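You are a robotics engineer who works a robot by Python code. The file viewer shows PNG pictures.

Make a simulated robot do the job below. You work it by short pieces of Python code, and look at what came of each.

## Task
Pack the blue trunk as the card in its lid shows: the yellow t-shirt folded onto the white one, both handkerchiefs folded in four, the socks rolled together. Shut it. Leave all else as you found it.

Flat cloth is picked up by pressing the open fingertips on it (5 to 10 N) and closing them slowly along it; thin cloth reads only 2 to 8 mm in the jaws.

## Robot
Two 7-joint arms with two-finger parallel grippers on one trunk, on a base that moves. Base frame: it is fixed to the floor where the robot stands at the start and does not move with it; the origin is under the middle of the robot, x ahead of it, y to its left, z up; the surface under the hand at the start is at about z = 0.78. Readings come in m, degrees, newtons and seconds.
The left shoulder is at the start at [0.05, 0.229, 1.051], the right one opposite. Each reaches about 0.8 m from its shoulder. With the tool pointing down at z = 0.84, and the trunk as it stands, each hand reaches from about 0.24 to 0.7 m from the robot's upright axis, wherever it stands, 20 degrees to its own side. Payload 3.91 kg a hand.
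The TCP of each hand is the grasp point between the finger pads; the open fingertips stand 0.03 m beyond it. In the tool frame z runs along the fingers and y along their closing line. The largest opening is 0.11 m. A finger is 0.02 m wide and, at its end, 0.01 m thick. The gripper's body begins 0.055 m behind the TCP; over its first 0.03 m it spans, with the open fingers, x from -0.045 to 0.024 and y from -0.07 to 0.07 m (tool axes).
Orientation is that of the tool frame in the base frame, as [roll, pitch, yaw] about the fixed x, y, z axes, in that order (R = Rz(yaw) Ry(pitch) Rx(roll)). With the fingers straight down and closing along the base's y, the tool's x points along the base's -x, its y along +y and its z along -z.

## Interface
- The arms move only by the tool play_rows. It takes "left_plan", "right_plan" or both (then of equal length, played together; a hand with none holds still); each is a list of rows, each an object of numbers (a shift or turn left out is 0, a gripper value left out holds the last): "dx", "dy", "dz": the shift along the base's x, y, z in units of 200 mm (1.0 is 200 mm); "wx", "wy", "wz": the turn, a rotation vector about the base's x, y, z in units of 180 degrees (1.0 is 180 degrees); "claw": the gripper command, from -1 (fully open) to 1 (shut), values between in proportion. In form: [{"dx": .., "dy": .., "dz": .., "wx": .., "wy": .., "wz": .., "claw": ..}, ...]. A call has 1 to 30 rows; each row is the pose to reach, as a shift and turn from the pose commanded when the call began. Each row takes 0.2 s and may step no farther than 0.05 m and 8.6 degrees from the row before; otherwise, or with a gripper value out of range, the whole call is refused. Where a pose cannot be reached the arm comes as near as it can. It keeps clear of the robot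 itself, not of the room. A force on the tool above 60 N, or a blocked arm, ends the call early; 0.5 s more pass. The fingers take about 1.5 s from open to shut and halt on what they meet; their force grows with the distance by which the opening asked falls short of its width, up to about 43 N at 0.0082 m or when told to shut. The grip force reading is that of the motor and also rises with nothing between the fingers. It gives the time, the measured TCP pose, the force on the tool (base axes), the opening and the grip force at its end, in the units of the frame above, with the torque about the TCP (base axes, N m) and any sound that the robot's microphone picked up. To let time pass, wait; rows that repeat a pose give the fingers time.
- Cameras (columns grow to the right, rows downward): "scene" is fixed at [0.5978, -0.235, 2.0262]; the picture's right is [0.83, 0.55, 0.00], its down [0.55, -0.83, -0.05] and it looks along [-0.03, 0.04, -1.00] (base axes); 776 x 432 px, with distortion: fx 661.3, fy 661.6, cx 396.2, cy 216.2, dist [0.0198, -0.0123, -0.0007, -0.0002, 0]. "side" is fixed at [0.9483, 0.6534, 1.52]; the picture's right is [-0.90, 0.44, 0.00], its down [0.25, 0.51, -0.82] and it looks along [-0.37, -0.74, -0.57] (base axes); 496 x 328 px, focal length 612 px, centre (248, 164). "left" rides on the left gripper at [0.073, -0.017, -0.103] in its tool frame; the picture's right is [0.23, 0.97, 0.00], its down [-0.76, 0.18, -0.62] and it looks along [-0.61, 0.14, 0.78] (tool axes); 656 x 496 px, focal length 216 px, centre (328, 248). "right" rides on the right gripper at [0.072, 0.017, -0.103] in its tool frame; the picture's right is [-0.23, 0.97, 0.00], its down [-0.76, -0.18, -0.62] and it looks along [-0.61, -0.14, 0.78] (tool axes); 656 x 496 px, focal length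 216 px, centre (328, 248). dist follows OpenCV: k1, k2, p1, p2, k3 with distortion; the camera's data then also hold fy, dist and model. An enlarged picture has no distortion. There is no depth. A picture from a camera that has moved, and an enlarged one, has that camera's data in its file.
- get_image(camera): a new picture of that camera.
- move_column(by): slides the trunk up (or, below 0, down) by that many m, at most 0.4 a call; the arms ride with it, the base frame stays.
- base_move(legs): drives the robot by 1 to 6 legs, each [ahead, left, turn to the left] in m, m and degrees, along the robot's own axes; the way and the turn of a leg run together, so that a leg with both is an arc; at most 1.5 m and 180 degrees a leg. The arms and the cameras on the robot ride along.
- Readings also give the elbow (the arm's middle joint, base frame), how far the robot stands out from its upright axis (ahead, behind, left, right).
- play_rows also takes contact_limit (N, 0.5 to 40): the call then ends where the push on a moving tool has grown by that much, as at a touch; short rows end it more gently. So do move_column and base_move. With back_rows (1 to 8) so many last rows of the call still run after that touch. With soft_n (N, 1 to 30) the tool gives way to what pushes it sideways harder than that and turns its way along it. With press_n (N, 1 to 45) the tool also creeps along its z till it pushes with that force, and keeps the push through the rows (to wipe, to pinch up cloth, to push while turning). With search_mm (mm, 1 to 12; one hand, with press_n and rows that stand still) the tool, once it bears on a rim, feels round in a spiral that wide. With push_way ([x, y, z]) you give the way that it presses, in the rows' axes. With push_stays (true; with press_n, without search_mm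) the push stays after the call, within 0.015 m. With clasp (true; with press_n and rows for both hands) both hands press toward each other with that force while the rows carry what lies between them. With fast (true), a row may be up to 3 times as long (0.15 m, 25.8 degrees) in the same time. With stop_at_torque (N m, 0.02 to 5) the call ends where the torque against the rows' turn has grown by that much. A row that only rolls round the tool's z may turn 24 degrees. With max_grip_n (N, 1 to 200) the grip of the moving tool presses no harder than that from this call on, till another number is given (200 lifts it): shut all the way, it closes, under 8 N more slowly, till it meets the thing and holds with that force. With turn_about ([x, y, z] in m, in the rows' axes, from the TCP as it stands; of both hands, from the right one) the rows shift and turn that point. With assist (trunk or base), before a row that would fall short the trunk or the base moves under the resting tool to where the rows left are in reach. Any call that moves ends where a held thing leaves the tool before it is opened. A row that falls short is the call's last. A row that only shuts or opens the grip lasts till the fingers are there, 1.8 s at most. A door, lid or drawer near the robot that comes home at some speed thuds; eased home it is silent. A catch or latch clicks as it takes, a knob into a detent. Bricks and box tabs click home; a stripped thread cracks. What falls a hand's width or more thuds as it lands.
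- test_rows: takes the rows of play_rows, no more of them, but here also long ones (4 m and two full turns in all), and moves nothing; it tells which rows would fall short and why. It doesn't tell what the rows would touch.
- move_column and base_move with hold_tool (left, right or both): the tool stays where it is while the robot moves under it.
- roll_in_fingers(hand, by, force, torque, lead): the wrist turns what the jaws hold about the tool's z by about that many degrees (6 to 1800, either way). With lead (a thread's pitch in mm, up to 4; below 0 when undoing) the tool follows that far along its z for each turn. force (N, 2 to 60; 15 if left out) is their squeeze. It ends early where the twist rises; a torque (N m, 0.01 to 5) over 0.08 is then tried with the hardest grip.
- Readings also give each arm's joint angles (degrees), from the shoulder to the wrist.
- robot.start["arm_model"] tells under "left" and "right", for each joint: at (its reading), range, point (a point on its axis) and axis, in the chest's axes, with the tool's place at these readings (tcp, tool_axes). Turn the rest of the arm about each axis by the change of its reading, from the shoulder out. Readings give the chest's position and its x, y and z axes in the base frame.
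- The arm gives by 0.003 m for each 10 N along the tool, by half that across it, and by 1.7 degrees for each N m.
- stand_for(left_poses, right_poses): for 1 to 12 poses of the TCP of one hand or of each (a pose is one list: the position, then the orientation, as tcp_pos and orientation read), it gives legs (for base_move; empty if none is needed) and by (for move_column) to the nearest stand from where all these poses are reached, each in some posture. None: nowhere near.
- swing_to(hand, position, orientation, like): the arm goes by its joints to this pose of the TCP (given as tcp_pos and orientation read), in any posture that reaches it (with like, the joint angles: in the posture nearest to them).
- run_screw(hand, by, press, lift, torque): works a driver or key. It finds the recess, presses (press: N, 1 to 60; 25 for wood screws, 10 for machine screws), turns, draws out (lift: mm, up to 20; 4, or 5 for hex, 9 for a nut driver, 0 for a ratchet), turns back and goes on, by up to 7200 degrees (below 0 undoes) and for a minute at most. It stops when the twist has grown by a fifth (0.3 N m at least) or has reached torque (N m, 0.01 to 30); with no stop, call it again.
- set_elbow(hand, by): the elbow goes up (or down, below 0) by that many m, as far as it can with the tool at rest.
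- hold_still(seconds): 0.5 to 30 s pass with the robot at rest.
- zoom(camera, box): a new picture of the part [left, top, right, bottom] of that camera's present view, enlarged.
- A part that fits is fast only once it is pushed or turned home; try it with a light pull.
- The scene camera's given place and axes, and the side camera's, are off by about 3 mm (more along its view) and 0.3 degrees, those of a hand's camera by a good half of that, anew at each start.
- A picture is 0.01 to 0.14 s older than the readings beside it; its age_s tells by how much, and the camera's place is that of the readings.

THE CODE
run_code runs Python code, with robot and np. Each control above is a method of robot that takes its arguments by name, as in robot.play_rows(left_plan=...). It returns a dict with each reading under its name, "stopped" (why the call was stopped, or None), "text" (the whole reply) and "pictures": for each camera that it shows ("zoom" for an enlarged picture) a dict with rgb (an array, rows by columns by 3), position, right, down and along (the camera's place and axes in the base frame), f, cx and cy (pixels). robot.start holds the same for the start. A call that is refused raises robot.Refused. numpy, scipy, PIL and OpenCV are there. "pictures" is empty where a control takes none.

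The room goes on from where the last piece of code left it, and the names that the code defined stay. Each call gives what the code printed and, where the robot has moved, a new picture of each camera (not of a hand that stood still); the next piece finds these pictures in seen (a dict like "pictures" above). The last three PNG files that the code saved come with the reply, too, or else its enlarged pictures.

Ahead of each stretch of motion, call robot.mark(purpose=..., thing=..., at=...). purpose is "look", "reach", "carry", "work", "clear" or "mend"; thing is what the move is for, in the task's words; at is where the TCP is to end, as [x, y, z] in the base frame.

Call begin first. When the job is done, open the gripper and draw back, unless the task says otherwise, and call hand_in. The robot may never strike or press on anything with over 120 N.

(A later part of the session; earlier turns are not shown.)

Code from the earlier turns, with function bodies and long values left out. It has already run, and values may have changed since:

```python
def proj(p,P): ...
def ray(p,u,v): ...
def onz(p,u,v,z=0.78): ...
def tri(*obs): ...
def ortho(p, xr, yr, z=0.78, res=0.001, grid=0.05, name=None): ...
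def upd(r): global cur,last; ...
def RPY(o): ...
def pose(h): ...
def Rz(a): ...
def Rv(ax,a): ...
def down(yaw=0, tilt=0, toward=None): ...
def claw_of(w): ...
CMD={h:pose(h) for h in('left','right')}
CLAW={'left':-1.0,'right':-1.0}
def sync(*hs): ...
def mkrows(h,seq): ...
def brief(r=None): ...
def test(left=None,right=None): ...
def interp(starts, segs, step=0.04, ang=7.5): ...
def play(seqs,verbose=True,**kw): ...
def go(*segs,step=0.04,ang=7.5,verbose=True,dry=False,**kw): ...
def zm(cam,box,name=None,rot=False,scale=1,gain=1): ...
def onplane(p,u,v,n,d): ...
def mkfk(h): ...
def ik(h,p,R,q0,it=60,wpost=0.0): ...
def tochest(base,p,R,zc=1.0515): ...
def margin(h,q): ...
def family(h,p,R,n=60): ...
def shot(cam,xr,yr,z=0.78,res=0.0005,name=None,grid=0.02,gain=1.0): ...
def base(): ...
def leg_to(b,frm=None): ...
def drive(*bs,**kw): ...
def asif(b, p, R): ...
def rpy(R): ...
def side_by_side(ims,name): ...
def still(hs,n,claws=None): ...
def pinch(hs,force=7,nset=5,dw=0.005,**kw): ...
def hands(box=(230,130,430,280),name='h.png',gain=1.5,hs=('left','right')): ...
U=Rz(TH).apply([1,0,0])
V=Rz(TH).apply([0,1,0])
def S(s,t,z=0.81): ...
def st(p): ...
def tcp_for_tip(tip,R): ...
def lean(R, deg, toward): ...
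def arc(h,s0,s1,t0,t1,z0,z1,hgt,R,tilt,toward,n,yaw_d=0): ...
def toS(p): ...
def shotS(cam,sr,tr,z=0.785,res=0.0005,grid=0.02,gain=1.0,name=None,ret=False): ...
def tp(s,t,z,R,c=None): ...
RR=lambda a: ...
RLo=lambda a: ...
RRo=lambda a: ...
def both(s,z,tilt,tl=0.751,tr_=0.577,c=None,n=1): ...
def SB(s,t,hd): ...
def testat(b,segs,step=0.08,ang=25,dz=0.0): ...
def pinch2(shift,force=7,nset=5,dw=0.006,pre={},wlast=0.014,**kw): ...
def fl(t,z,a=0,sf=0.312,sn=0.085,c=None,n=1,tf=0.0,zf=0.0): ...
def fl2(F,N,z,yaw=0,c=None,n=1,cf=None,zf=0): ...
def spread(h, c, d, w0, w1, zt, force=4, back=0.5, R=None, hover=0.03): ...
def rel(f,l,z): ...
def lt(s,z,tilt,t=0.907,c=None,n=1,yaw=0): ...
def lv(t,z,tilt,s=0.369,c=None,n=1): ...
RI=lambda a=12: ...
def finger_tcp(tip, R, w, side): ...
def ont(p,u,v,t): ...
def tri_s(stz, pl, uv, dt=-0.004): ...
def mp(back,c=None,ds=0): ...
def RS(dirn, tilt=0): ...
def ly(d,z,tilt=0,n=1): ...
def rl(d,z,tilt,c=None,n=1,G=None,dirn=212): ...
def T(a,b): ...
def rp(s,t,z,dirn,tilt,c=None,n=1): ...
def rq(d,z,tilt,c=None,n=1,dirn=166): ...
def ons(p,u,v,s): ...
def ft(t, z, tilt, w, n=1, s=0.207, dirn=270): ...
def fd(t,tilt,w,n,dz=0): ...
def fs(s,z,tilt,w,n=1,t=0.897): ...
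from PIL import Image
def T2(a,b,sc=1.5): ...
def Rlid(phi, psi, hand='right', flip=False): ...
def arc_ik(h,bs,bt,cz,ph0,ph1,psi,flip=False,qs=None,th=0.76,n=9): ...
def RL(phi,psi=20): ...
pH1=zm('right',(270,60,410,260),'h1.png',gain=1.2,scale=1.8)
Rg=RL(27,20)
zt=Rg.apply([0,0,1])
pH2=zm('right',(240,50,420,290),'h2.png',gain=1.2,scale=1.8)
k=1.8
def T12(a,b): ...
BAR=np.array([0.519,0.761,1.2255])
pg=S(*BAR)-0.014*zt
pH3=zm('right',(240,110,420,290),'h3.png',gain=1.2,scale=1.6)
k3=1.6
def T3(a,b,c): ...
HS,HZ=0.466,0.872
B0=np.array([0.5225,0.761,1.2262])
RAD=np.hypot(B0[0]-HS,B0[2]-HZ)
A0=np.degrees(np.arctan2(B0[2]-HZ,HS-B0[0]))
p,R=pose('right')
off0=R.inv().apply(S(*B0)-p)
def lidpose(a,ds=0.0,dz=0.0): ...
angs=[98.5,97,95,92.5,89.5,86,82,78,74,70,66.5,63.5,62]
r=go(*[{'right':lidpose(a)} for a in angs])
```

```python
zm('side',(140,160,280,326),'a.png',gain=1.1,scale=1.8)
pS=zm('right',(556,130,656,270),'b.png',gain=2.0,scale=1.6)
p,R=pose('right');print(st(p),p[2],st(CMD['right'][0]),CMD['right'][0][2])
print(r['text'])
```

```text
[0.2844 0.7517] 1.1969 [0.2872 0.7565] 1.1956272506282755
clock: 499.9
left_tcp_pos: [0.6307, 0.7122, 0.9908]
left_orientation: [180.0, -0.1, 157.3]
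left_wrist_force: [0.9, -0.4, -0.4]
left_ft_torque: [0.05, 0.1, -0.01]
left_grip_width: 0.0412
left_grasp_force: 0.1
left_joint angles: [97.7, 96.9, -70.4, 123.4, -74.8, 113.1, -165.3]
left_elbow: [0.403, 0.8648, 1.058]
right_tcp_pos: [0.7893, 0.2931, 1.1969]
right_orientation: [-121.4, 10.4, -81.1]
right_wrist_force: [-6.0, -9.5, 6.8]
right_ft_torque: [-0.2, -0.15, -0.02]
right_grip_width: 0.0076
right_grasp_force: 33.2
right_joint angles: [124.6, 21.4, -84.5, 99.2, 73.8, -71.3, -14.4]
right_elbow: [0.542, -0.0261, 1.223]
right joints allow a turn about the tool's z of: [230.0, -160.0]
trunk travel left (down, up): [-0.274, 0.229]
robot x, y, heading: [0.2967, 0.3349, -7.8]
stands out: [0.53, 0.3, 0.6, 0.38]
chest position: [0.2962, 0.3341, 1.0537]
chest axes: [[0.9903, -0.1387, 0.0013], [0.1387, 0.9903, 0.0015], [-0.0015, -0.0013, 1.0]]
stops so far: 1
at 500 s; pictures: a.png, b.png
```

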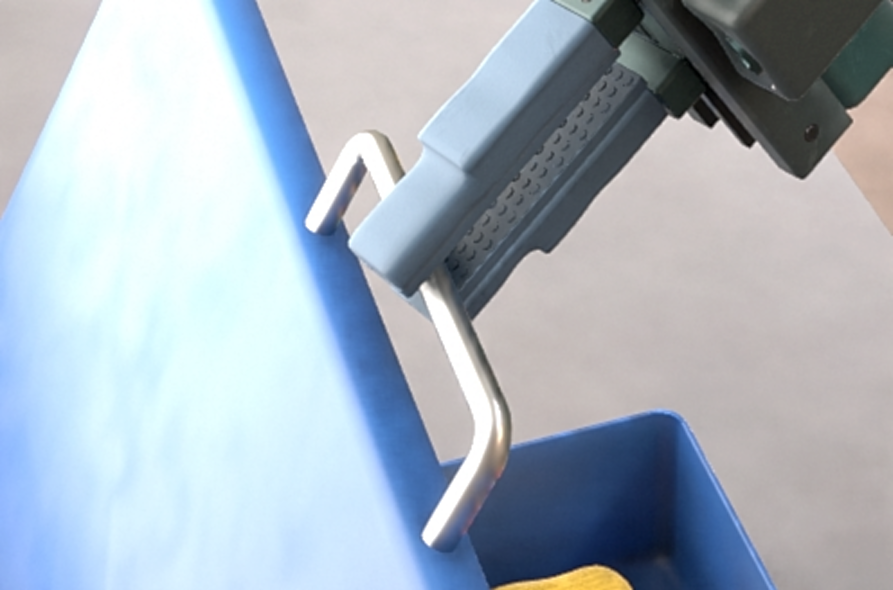

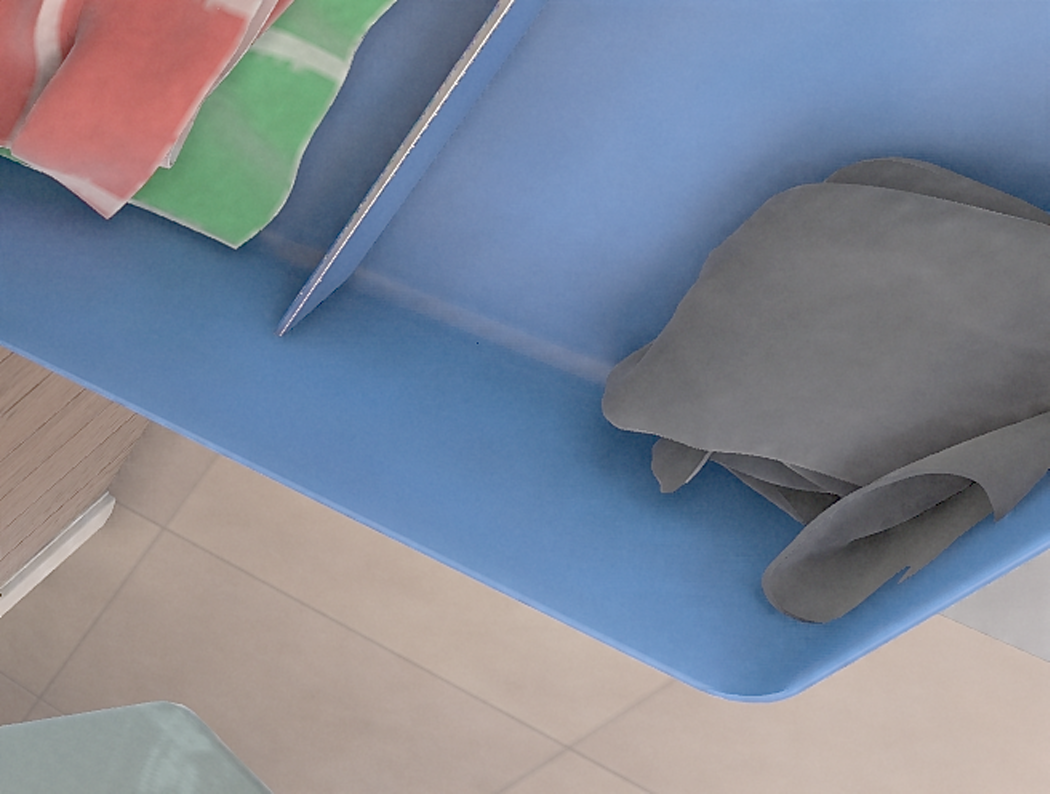

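```python
sync();CLAW['right']=1.0
p,R=pose('right')
def barS(a): return S(HS-RAD*np.cos(np.radians(a)),0.761,HZ+RAD*np.sin(np.radians(a)))
aa=np.linspace(55,70,301);A1=aa[np.argmin([abs(R.inv().apply(barS(a)-p)[1]) for a in aa])]
off1=R.inv().apply(barS(A1)-p);print(A1,off1)
def lidpose2(a,ds=0,dz=0):
    f=(A0-a)/A0
    Rr=RL(27+28*f**1.5,20)
    return (barS(a)+np.r_[U[:2]*ds,dz]-Rr.apply(off1),Rr,None)
angs=[61,59,56,52.5,48.5,44.5,40.5,36.5,32.5,28.5,24.5,21,17.5,14.5,12,10,8.3,7,6,5.3,5]
print(go(*[{'right':lidpose2(a)} for a in angs],dry=True))
r=go(*[{'right':lidpose2(a)} for a in angs],contact_limit=None) if False else go(*[{'right':lidpose2(a)} for a in angs])
print(r['right_ft_torque'],[l for l in r['text'].split('\n') if 'sound' in l or 'hear' in l])
p,R=pose('right');print(st(p),p[2],st(CMD['right'][0]),CMD['right'][0][2])
pH5=zm('right',(220,60,460,300),'h5.png',gain=1.2,scale=1.6)
```

```text
61.95 [-0.0036 -0.      0.0176]
(21, 'every row is in reach')
  off by right 0.0068
t 504.3 stopped None base [0.2967, 0.3349, -7.8] chest [0.2979, 0.3348, 1.0539]
  left [0.6319, 0.713, 0.99] [-179.9, -0.2, 157.3] F [0.9, -0.1, 0.0] w 0.0412 g 0.1 q [97.7, 96.9, -70.5, 123.4, -74.8, 113.1, -165.3] el [0.403, 0.8648, 1.058]
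  right [0.6098, 0.3204, 0.9103] [-141.9, 15.5, -85.6] F [2.0, -5.5, -2.2] w 0.0076 g 32.8 q [106.9, 14.7, -101.2, 139.6, 54.1, -78.2, 36.2] el [0.597, 0.002, 1.1389]
[-0.24, -0.07, 0.14] []
[0.1029 0.7543] 0.9103 [0.0994 0.7515] 0.915461801267794
at 504 s; pictures: scene, right, side, h5.png
```

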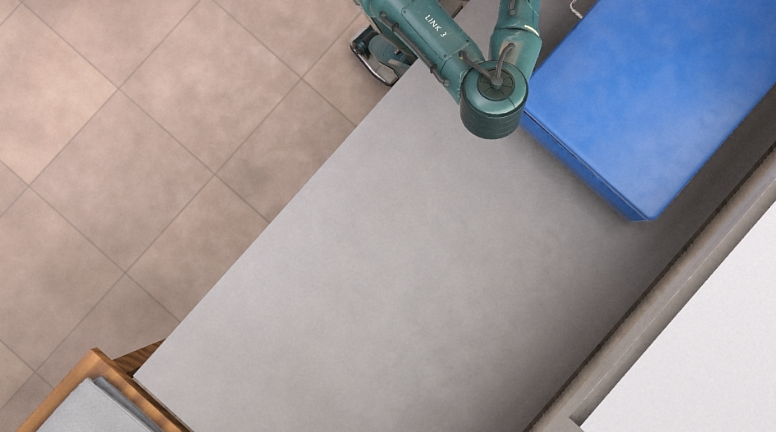

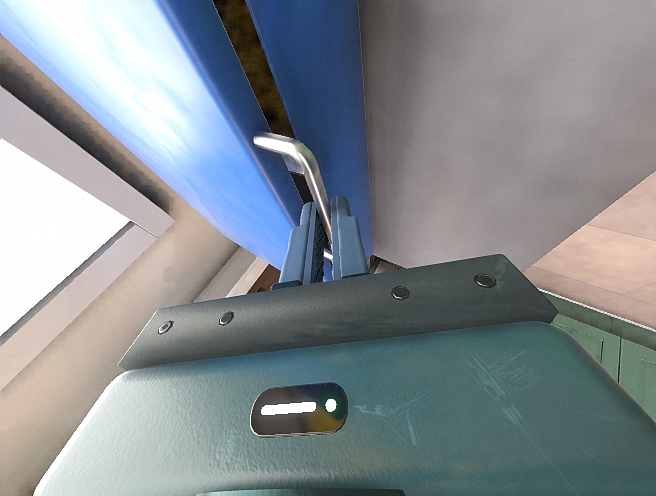

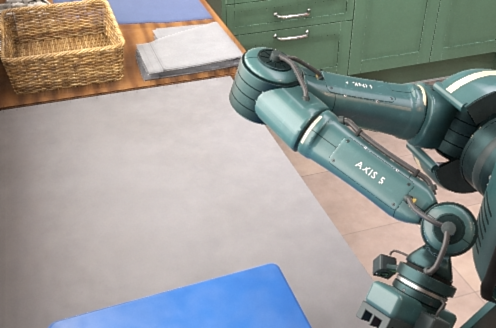

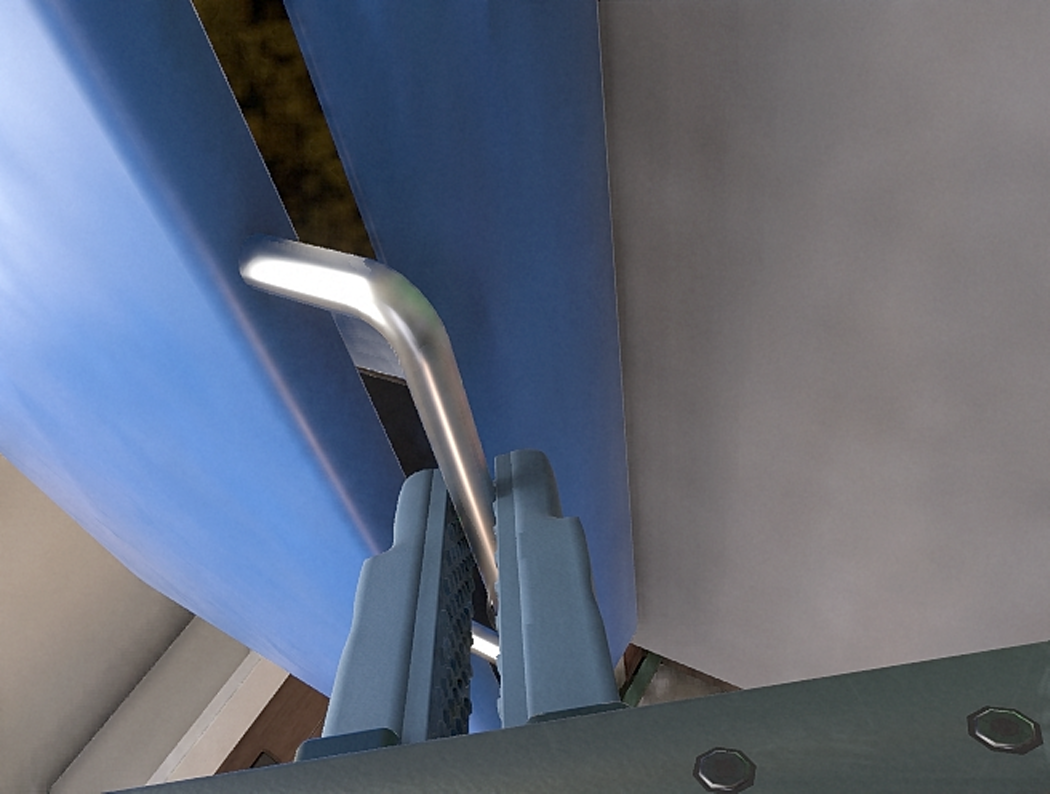

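```python
sync();CLAW['right']=1.0
p,R=pose('right')
tg=p+np.array([0,0,-0.032])-np.r_[U[:2],0]*0.001-np.r_[V[:2],0]*0.001
print(go({'right':(tg,R,None),'n':10},dry=True))
robot.mark(purpose='work',thing='lid of the blue trunk',at=list(map(float,tg)))
r=go({'right':(tg,R,None),'n':10},contact_limit=12)
print(r['text'][:400]);print([l for l in r['text'].split('\n') if 'sound' in l or 'hear' in l or 'click' in l])
p,R=pose('right');print(st(p),p[2])
pH6=zm('right',(220,20,460,300),'h6.png',gain=1.4,scale=1.8)
```

```text
(10, 'every row is in reach')
STOPPED stopped in row 8 (right hand): the force on the tool changed by as much as was asked; the commanded pose now lies on the row's line, as far along as the tool got
t 506.4 stopped stopped in row 8 (right hand): the force on the tool changed by as much as was asked; the commanded pose now lies on the row's line, as far along as the tool got base [0.2967, 0.3349, -7.8] chest [0.2975, 0.3349, 1.0538]
  left [0.6315, 0.7131, 0.99] [-179.9, -0.2, 157.3] F [0.7, -0.1, -0.3] w 0.0412 g 0.0 q [97.7, 96.9, -70.5, 123.4, -74.8, 113.1, -165.3] el [0.403, 0.8648, 1.058]
  right [0.6091, 0.3204, 0.8948] [-141.8, 15.5, -85.4] F [0.1, -3.8, 1.3] w 0.0076 g 32.6 q [104.8, 14.1, -103.6, 139.7, 50.2, -78.4, 37.2] el [0.601, 0.0039, 1.1271]
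clock: 506.4
left_tcp_pos: [0.6315, 0.7131, 0.99]
left_orientation: [-179.9, -0.2, 157.3]
left_wrist_force: [0.7, -0.1, -0.3]
left_ft_torque: [0.02, 0.08, -0.01]
left_grip_width: 0.0412
left_grasp_force: 0.0
left_joint angles: [97.7, 96.9, -70.5, 123.4, -74.8, 113.1, -165.3]
left_elbow: [0.403, 0.8648, 1.058]
right_tcp_pos: [0.6091, 0.3204, 0.8948]
right_orientation: [-141.8, 15.5, -85.4]
right_wr
[]
[0.1022 0.7542] 0.8948
at 506 s; pictures: scene, right, side, h6.png
```

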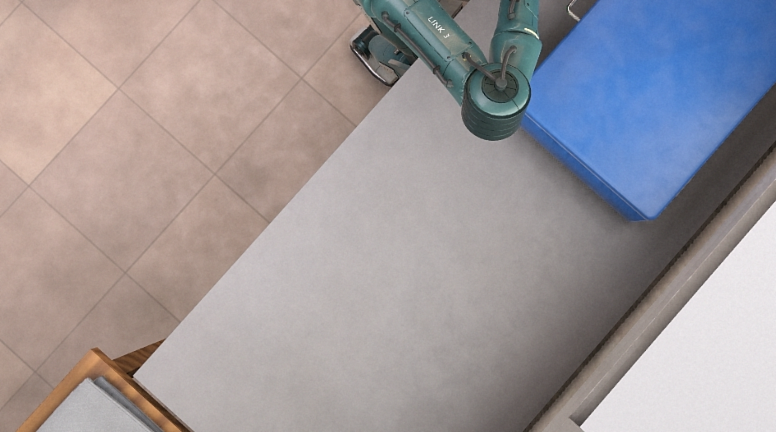

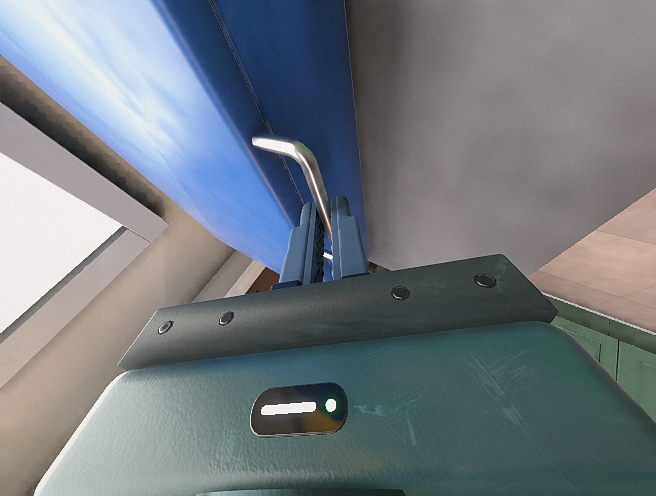

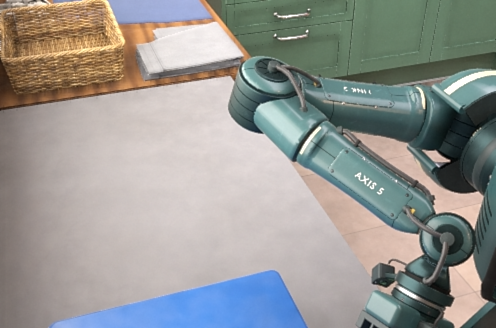

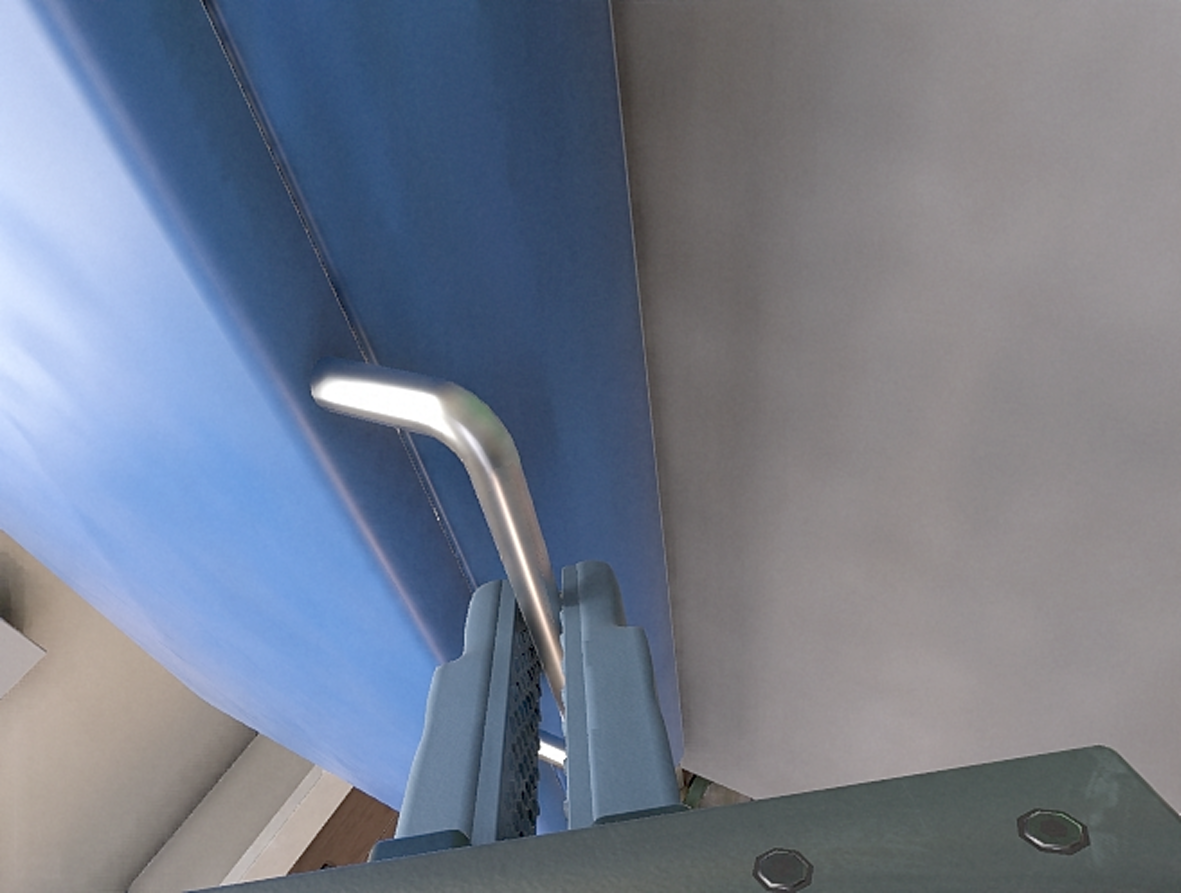

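```python
sync();CLAW['right']=1.0
p,R=pose('right');zt=R.apply([0,0,1])
p1=p-0.026*zt
R2=RL(62,15)
p2=S(0.085,0.70,0.965);p3=S(0.075,0.60,1.02);R3=RL(68,5)
segs=[{'right':(p1,R,claw_of(0.02)),'n':3},{'right':(p2,R2,claw_of(0.05)),'n':3},{'right':(p3,R3,-1.0),'n':4}]
print(go(*segs,dry=True))
```

```text
(10, 'every row is in reach')
at 506 s; pictures: scene, side
```

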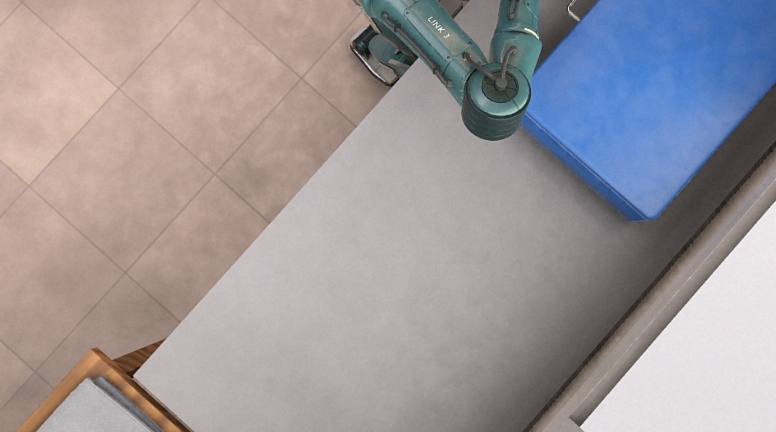

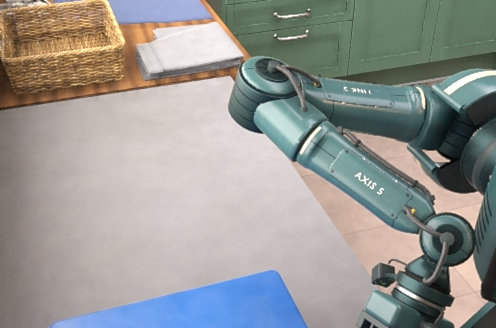

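```python
robot.mark(purpose='clear',thing='lid of the blue trunk',at=list(map(float,p3)))
r=go({'right':(None,None,claw_of(0.02)),'n':1},max_grip_n=200)
if r['right_grip_width']>0.014:
    r=go(*segs)
print([l for l in r['text'].split('\n') if 'sound' in l or 'hear' in l or 'click' in l])
zm('scene',(490,0,776,240),'a.png',gain=1.3,scale=1.5)
zm('left',(0,170,280,330),'b.png',gain=1.3,scale=1.6)
```

```text
t 507.1 stopped None base [0.2967, 0.3349, -7.8] chest [0.2976, 0.3351, 1.0539]
  left [0.6316, 0.7133, 0.99] [-179.9, -0.1, 157.3] F [0.6, 0.0, -0.3] w 0.0412 g 0.1 q [97.7, 96.9, -70.5, 123.4, -74.8, 113.1, -165.3] el [0.403, 0.8648, 1.058]
  right [0.6087, 0.3226, 0.8948] [-142.1, 15.9, -85.4] F [-0.2, -0.8, -0.3] w 0.0196 g 0.1 q [104.6, 14.0, -103.4, 139.5, 50.3, -78.2, 37.3] el [0.602, 0.005, 1.126]
t 509.5 stopped None base [0.2967, 0.3349, -7.8] chest [0.2977, 0.3352, 1.0537]
  left [0.6317, 0.7135, 0.9899] [-179.8, -0.1, 157.3] F [1.1, -0.2, -0.7] w 0.0412 g 0.0 q [97.7, 96.9, -70.5, 123.4, -74.8, 113.1, -165.3] el [0.403, 0.8648, 1.058]
  right [0.5608, 0.173, 1.0203] [-158.2, 5.4, -95.7] F [-0.1, -0.8, 0.0] w 0.11 g 0.1 q [121.3, 46.9, -80.4, 142.8, 106.6, -88.9, 7.0] el [0.4753, -0.1359, 1.1741]
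[]
at 509 s; pictures: scene, right, side, a.png, b.png
```

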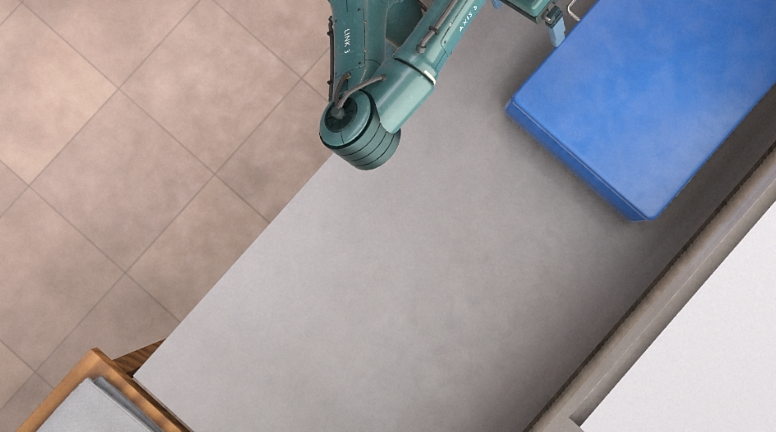

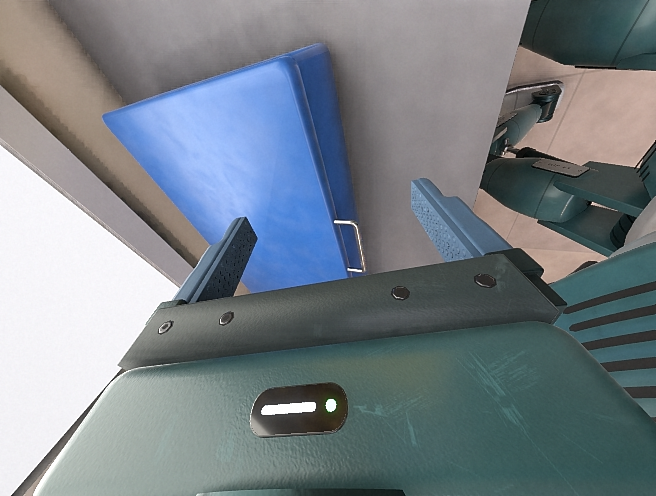

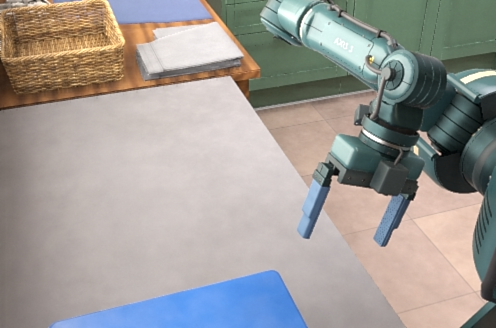

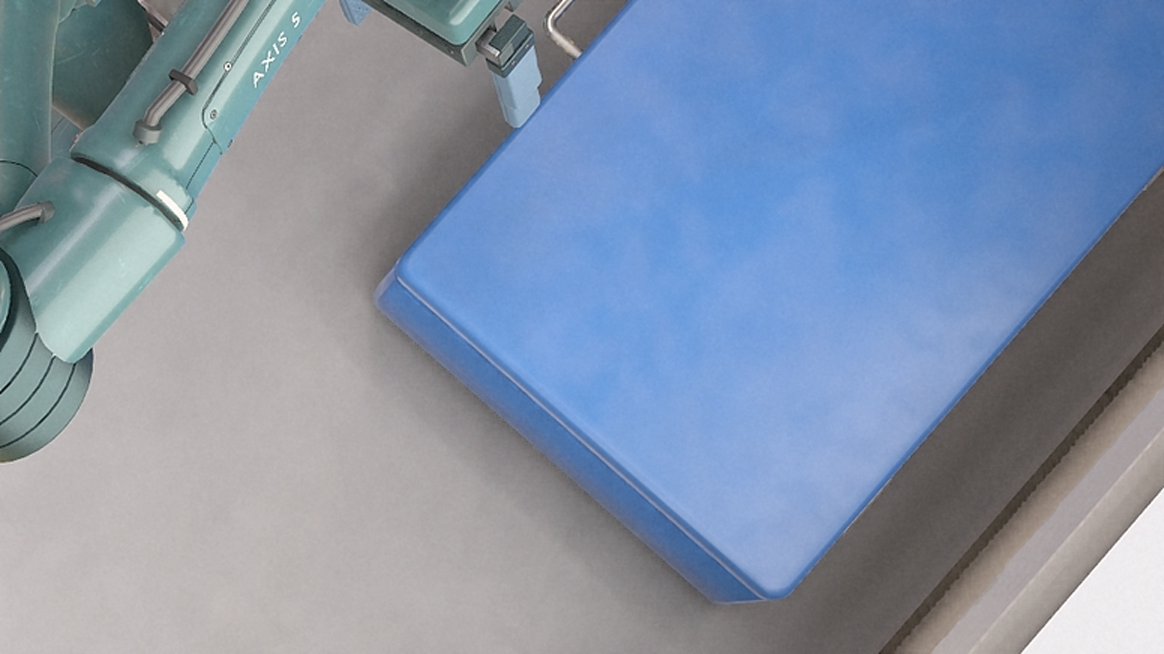

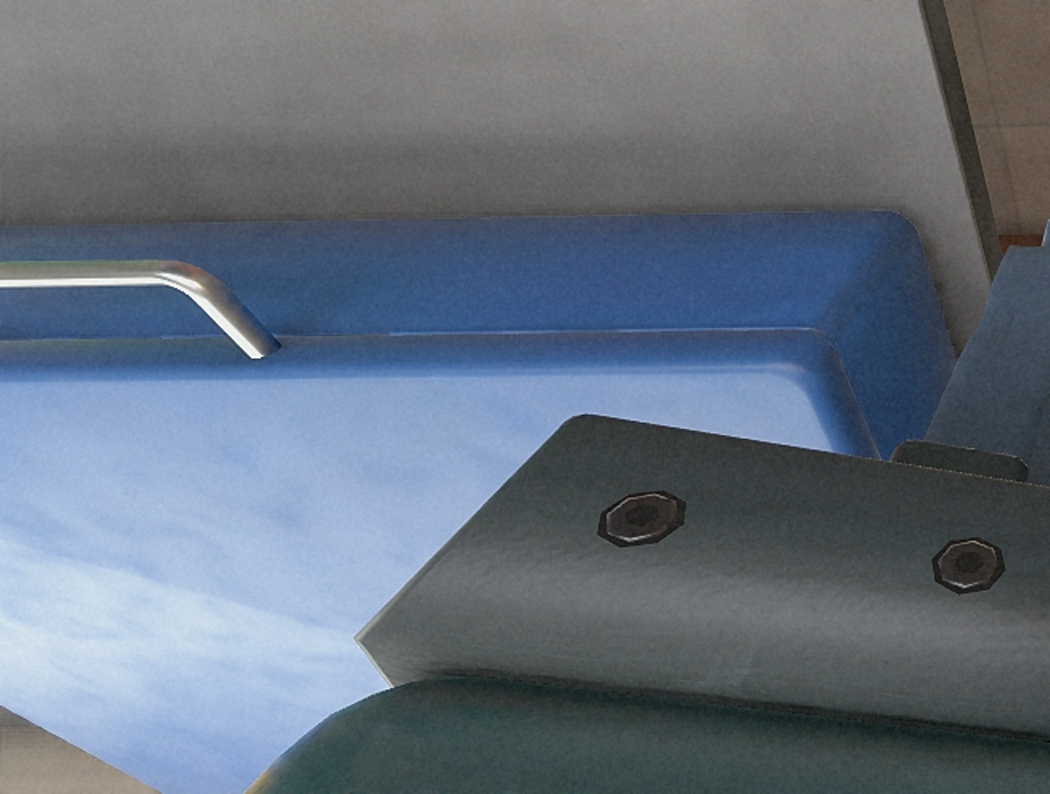

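```python
for c in('scene','side'):
    a=robot.start['pictures'][c]['rgb'];b=robot.get_image(camera=c)['pictures'][c]['rgb']
    Image.fromarray(np.hstack([a,b])).save(f'cmp_{c}.png')
```

```text
at 509 s; pictures: cmp_scene.png, cmp_side.png
```

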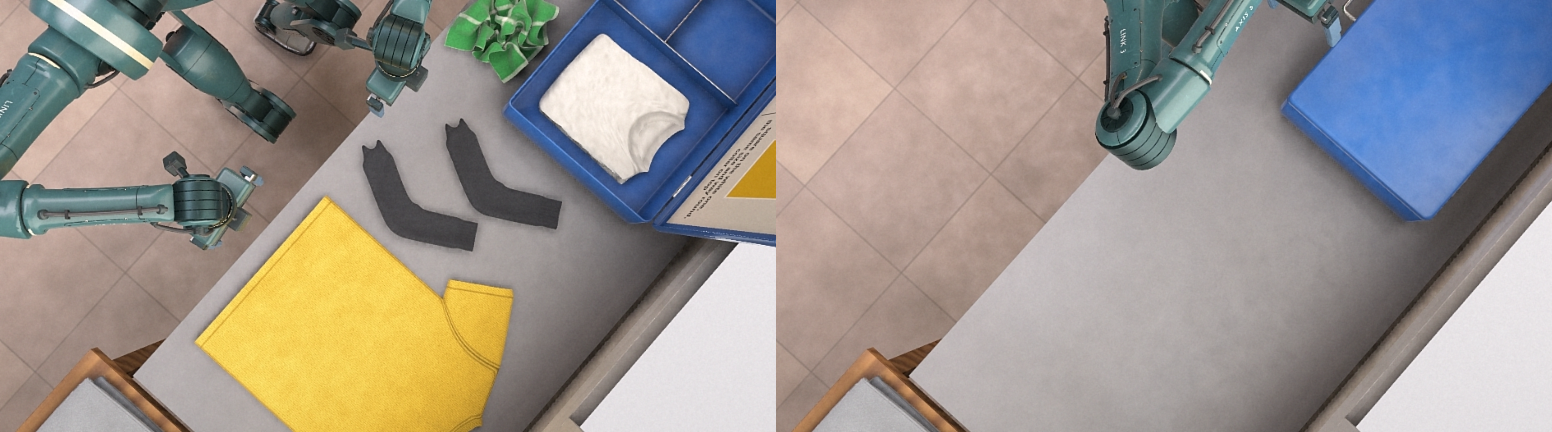

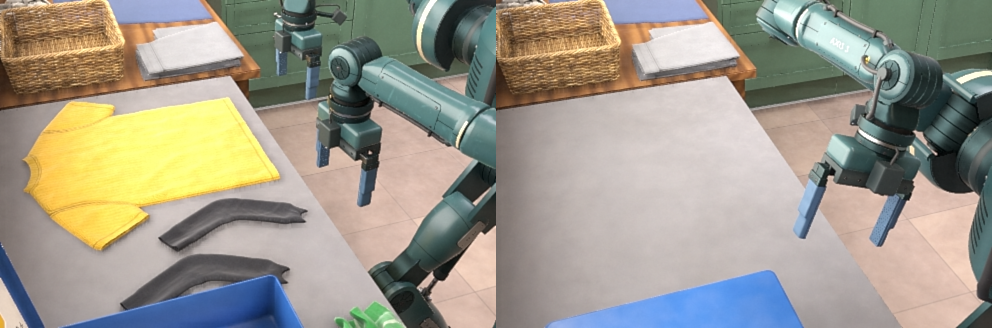

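Request:
hand_in()

```text
Handed in.
```

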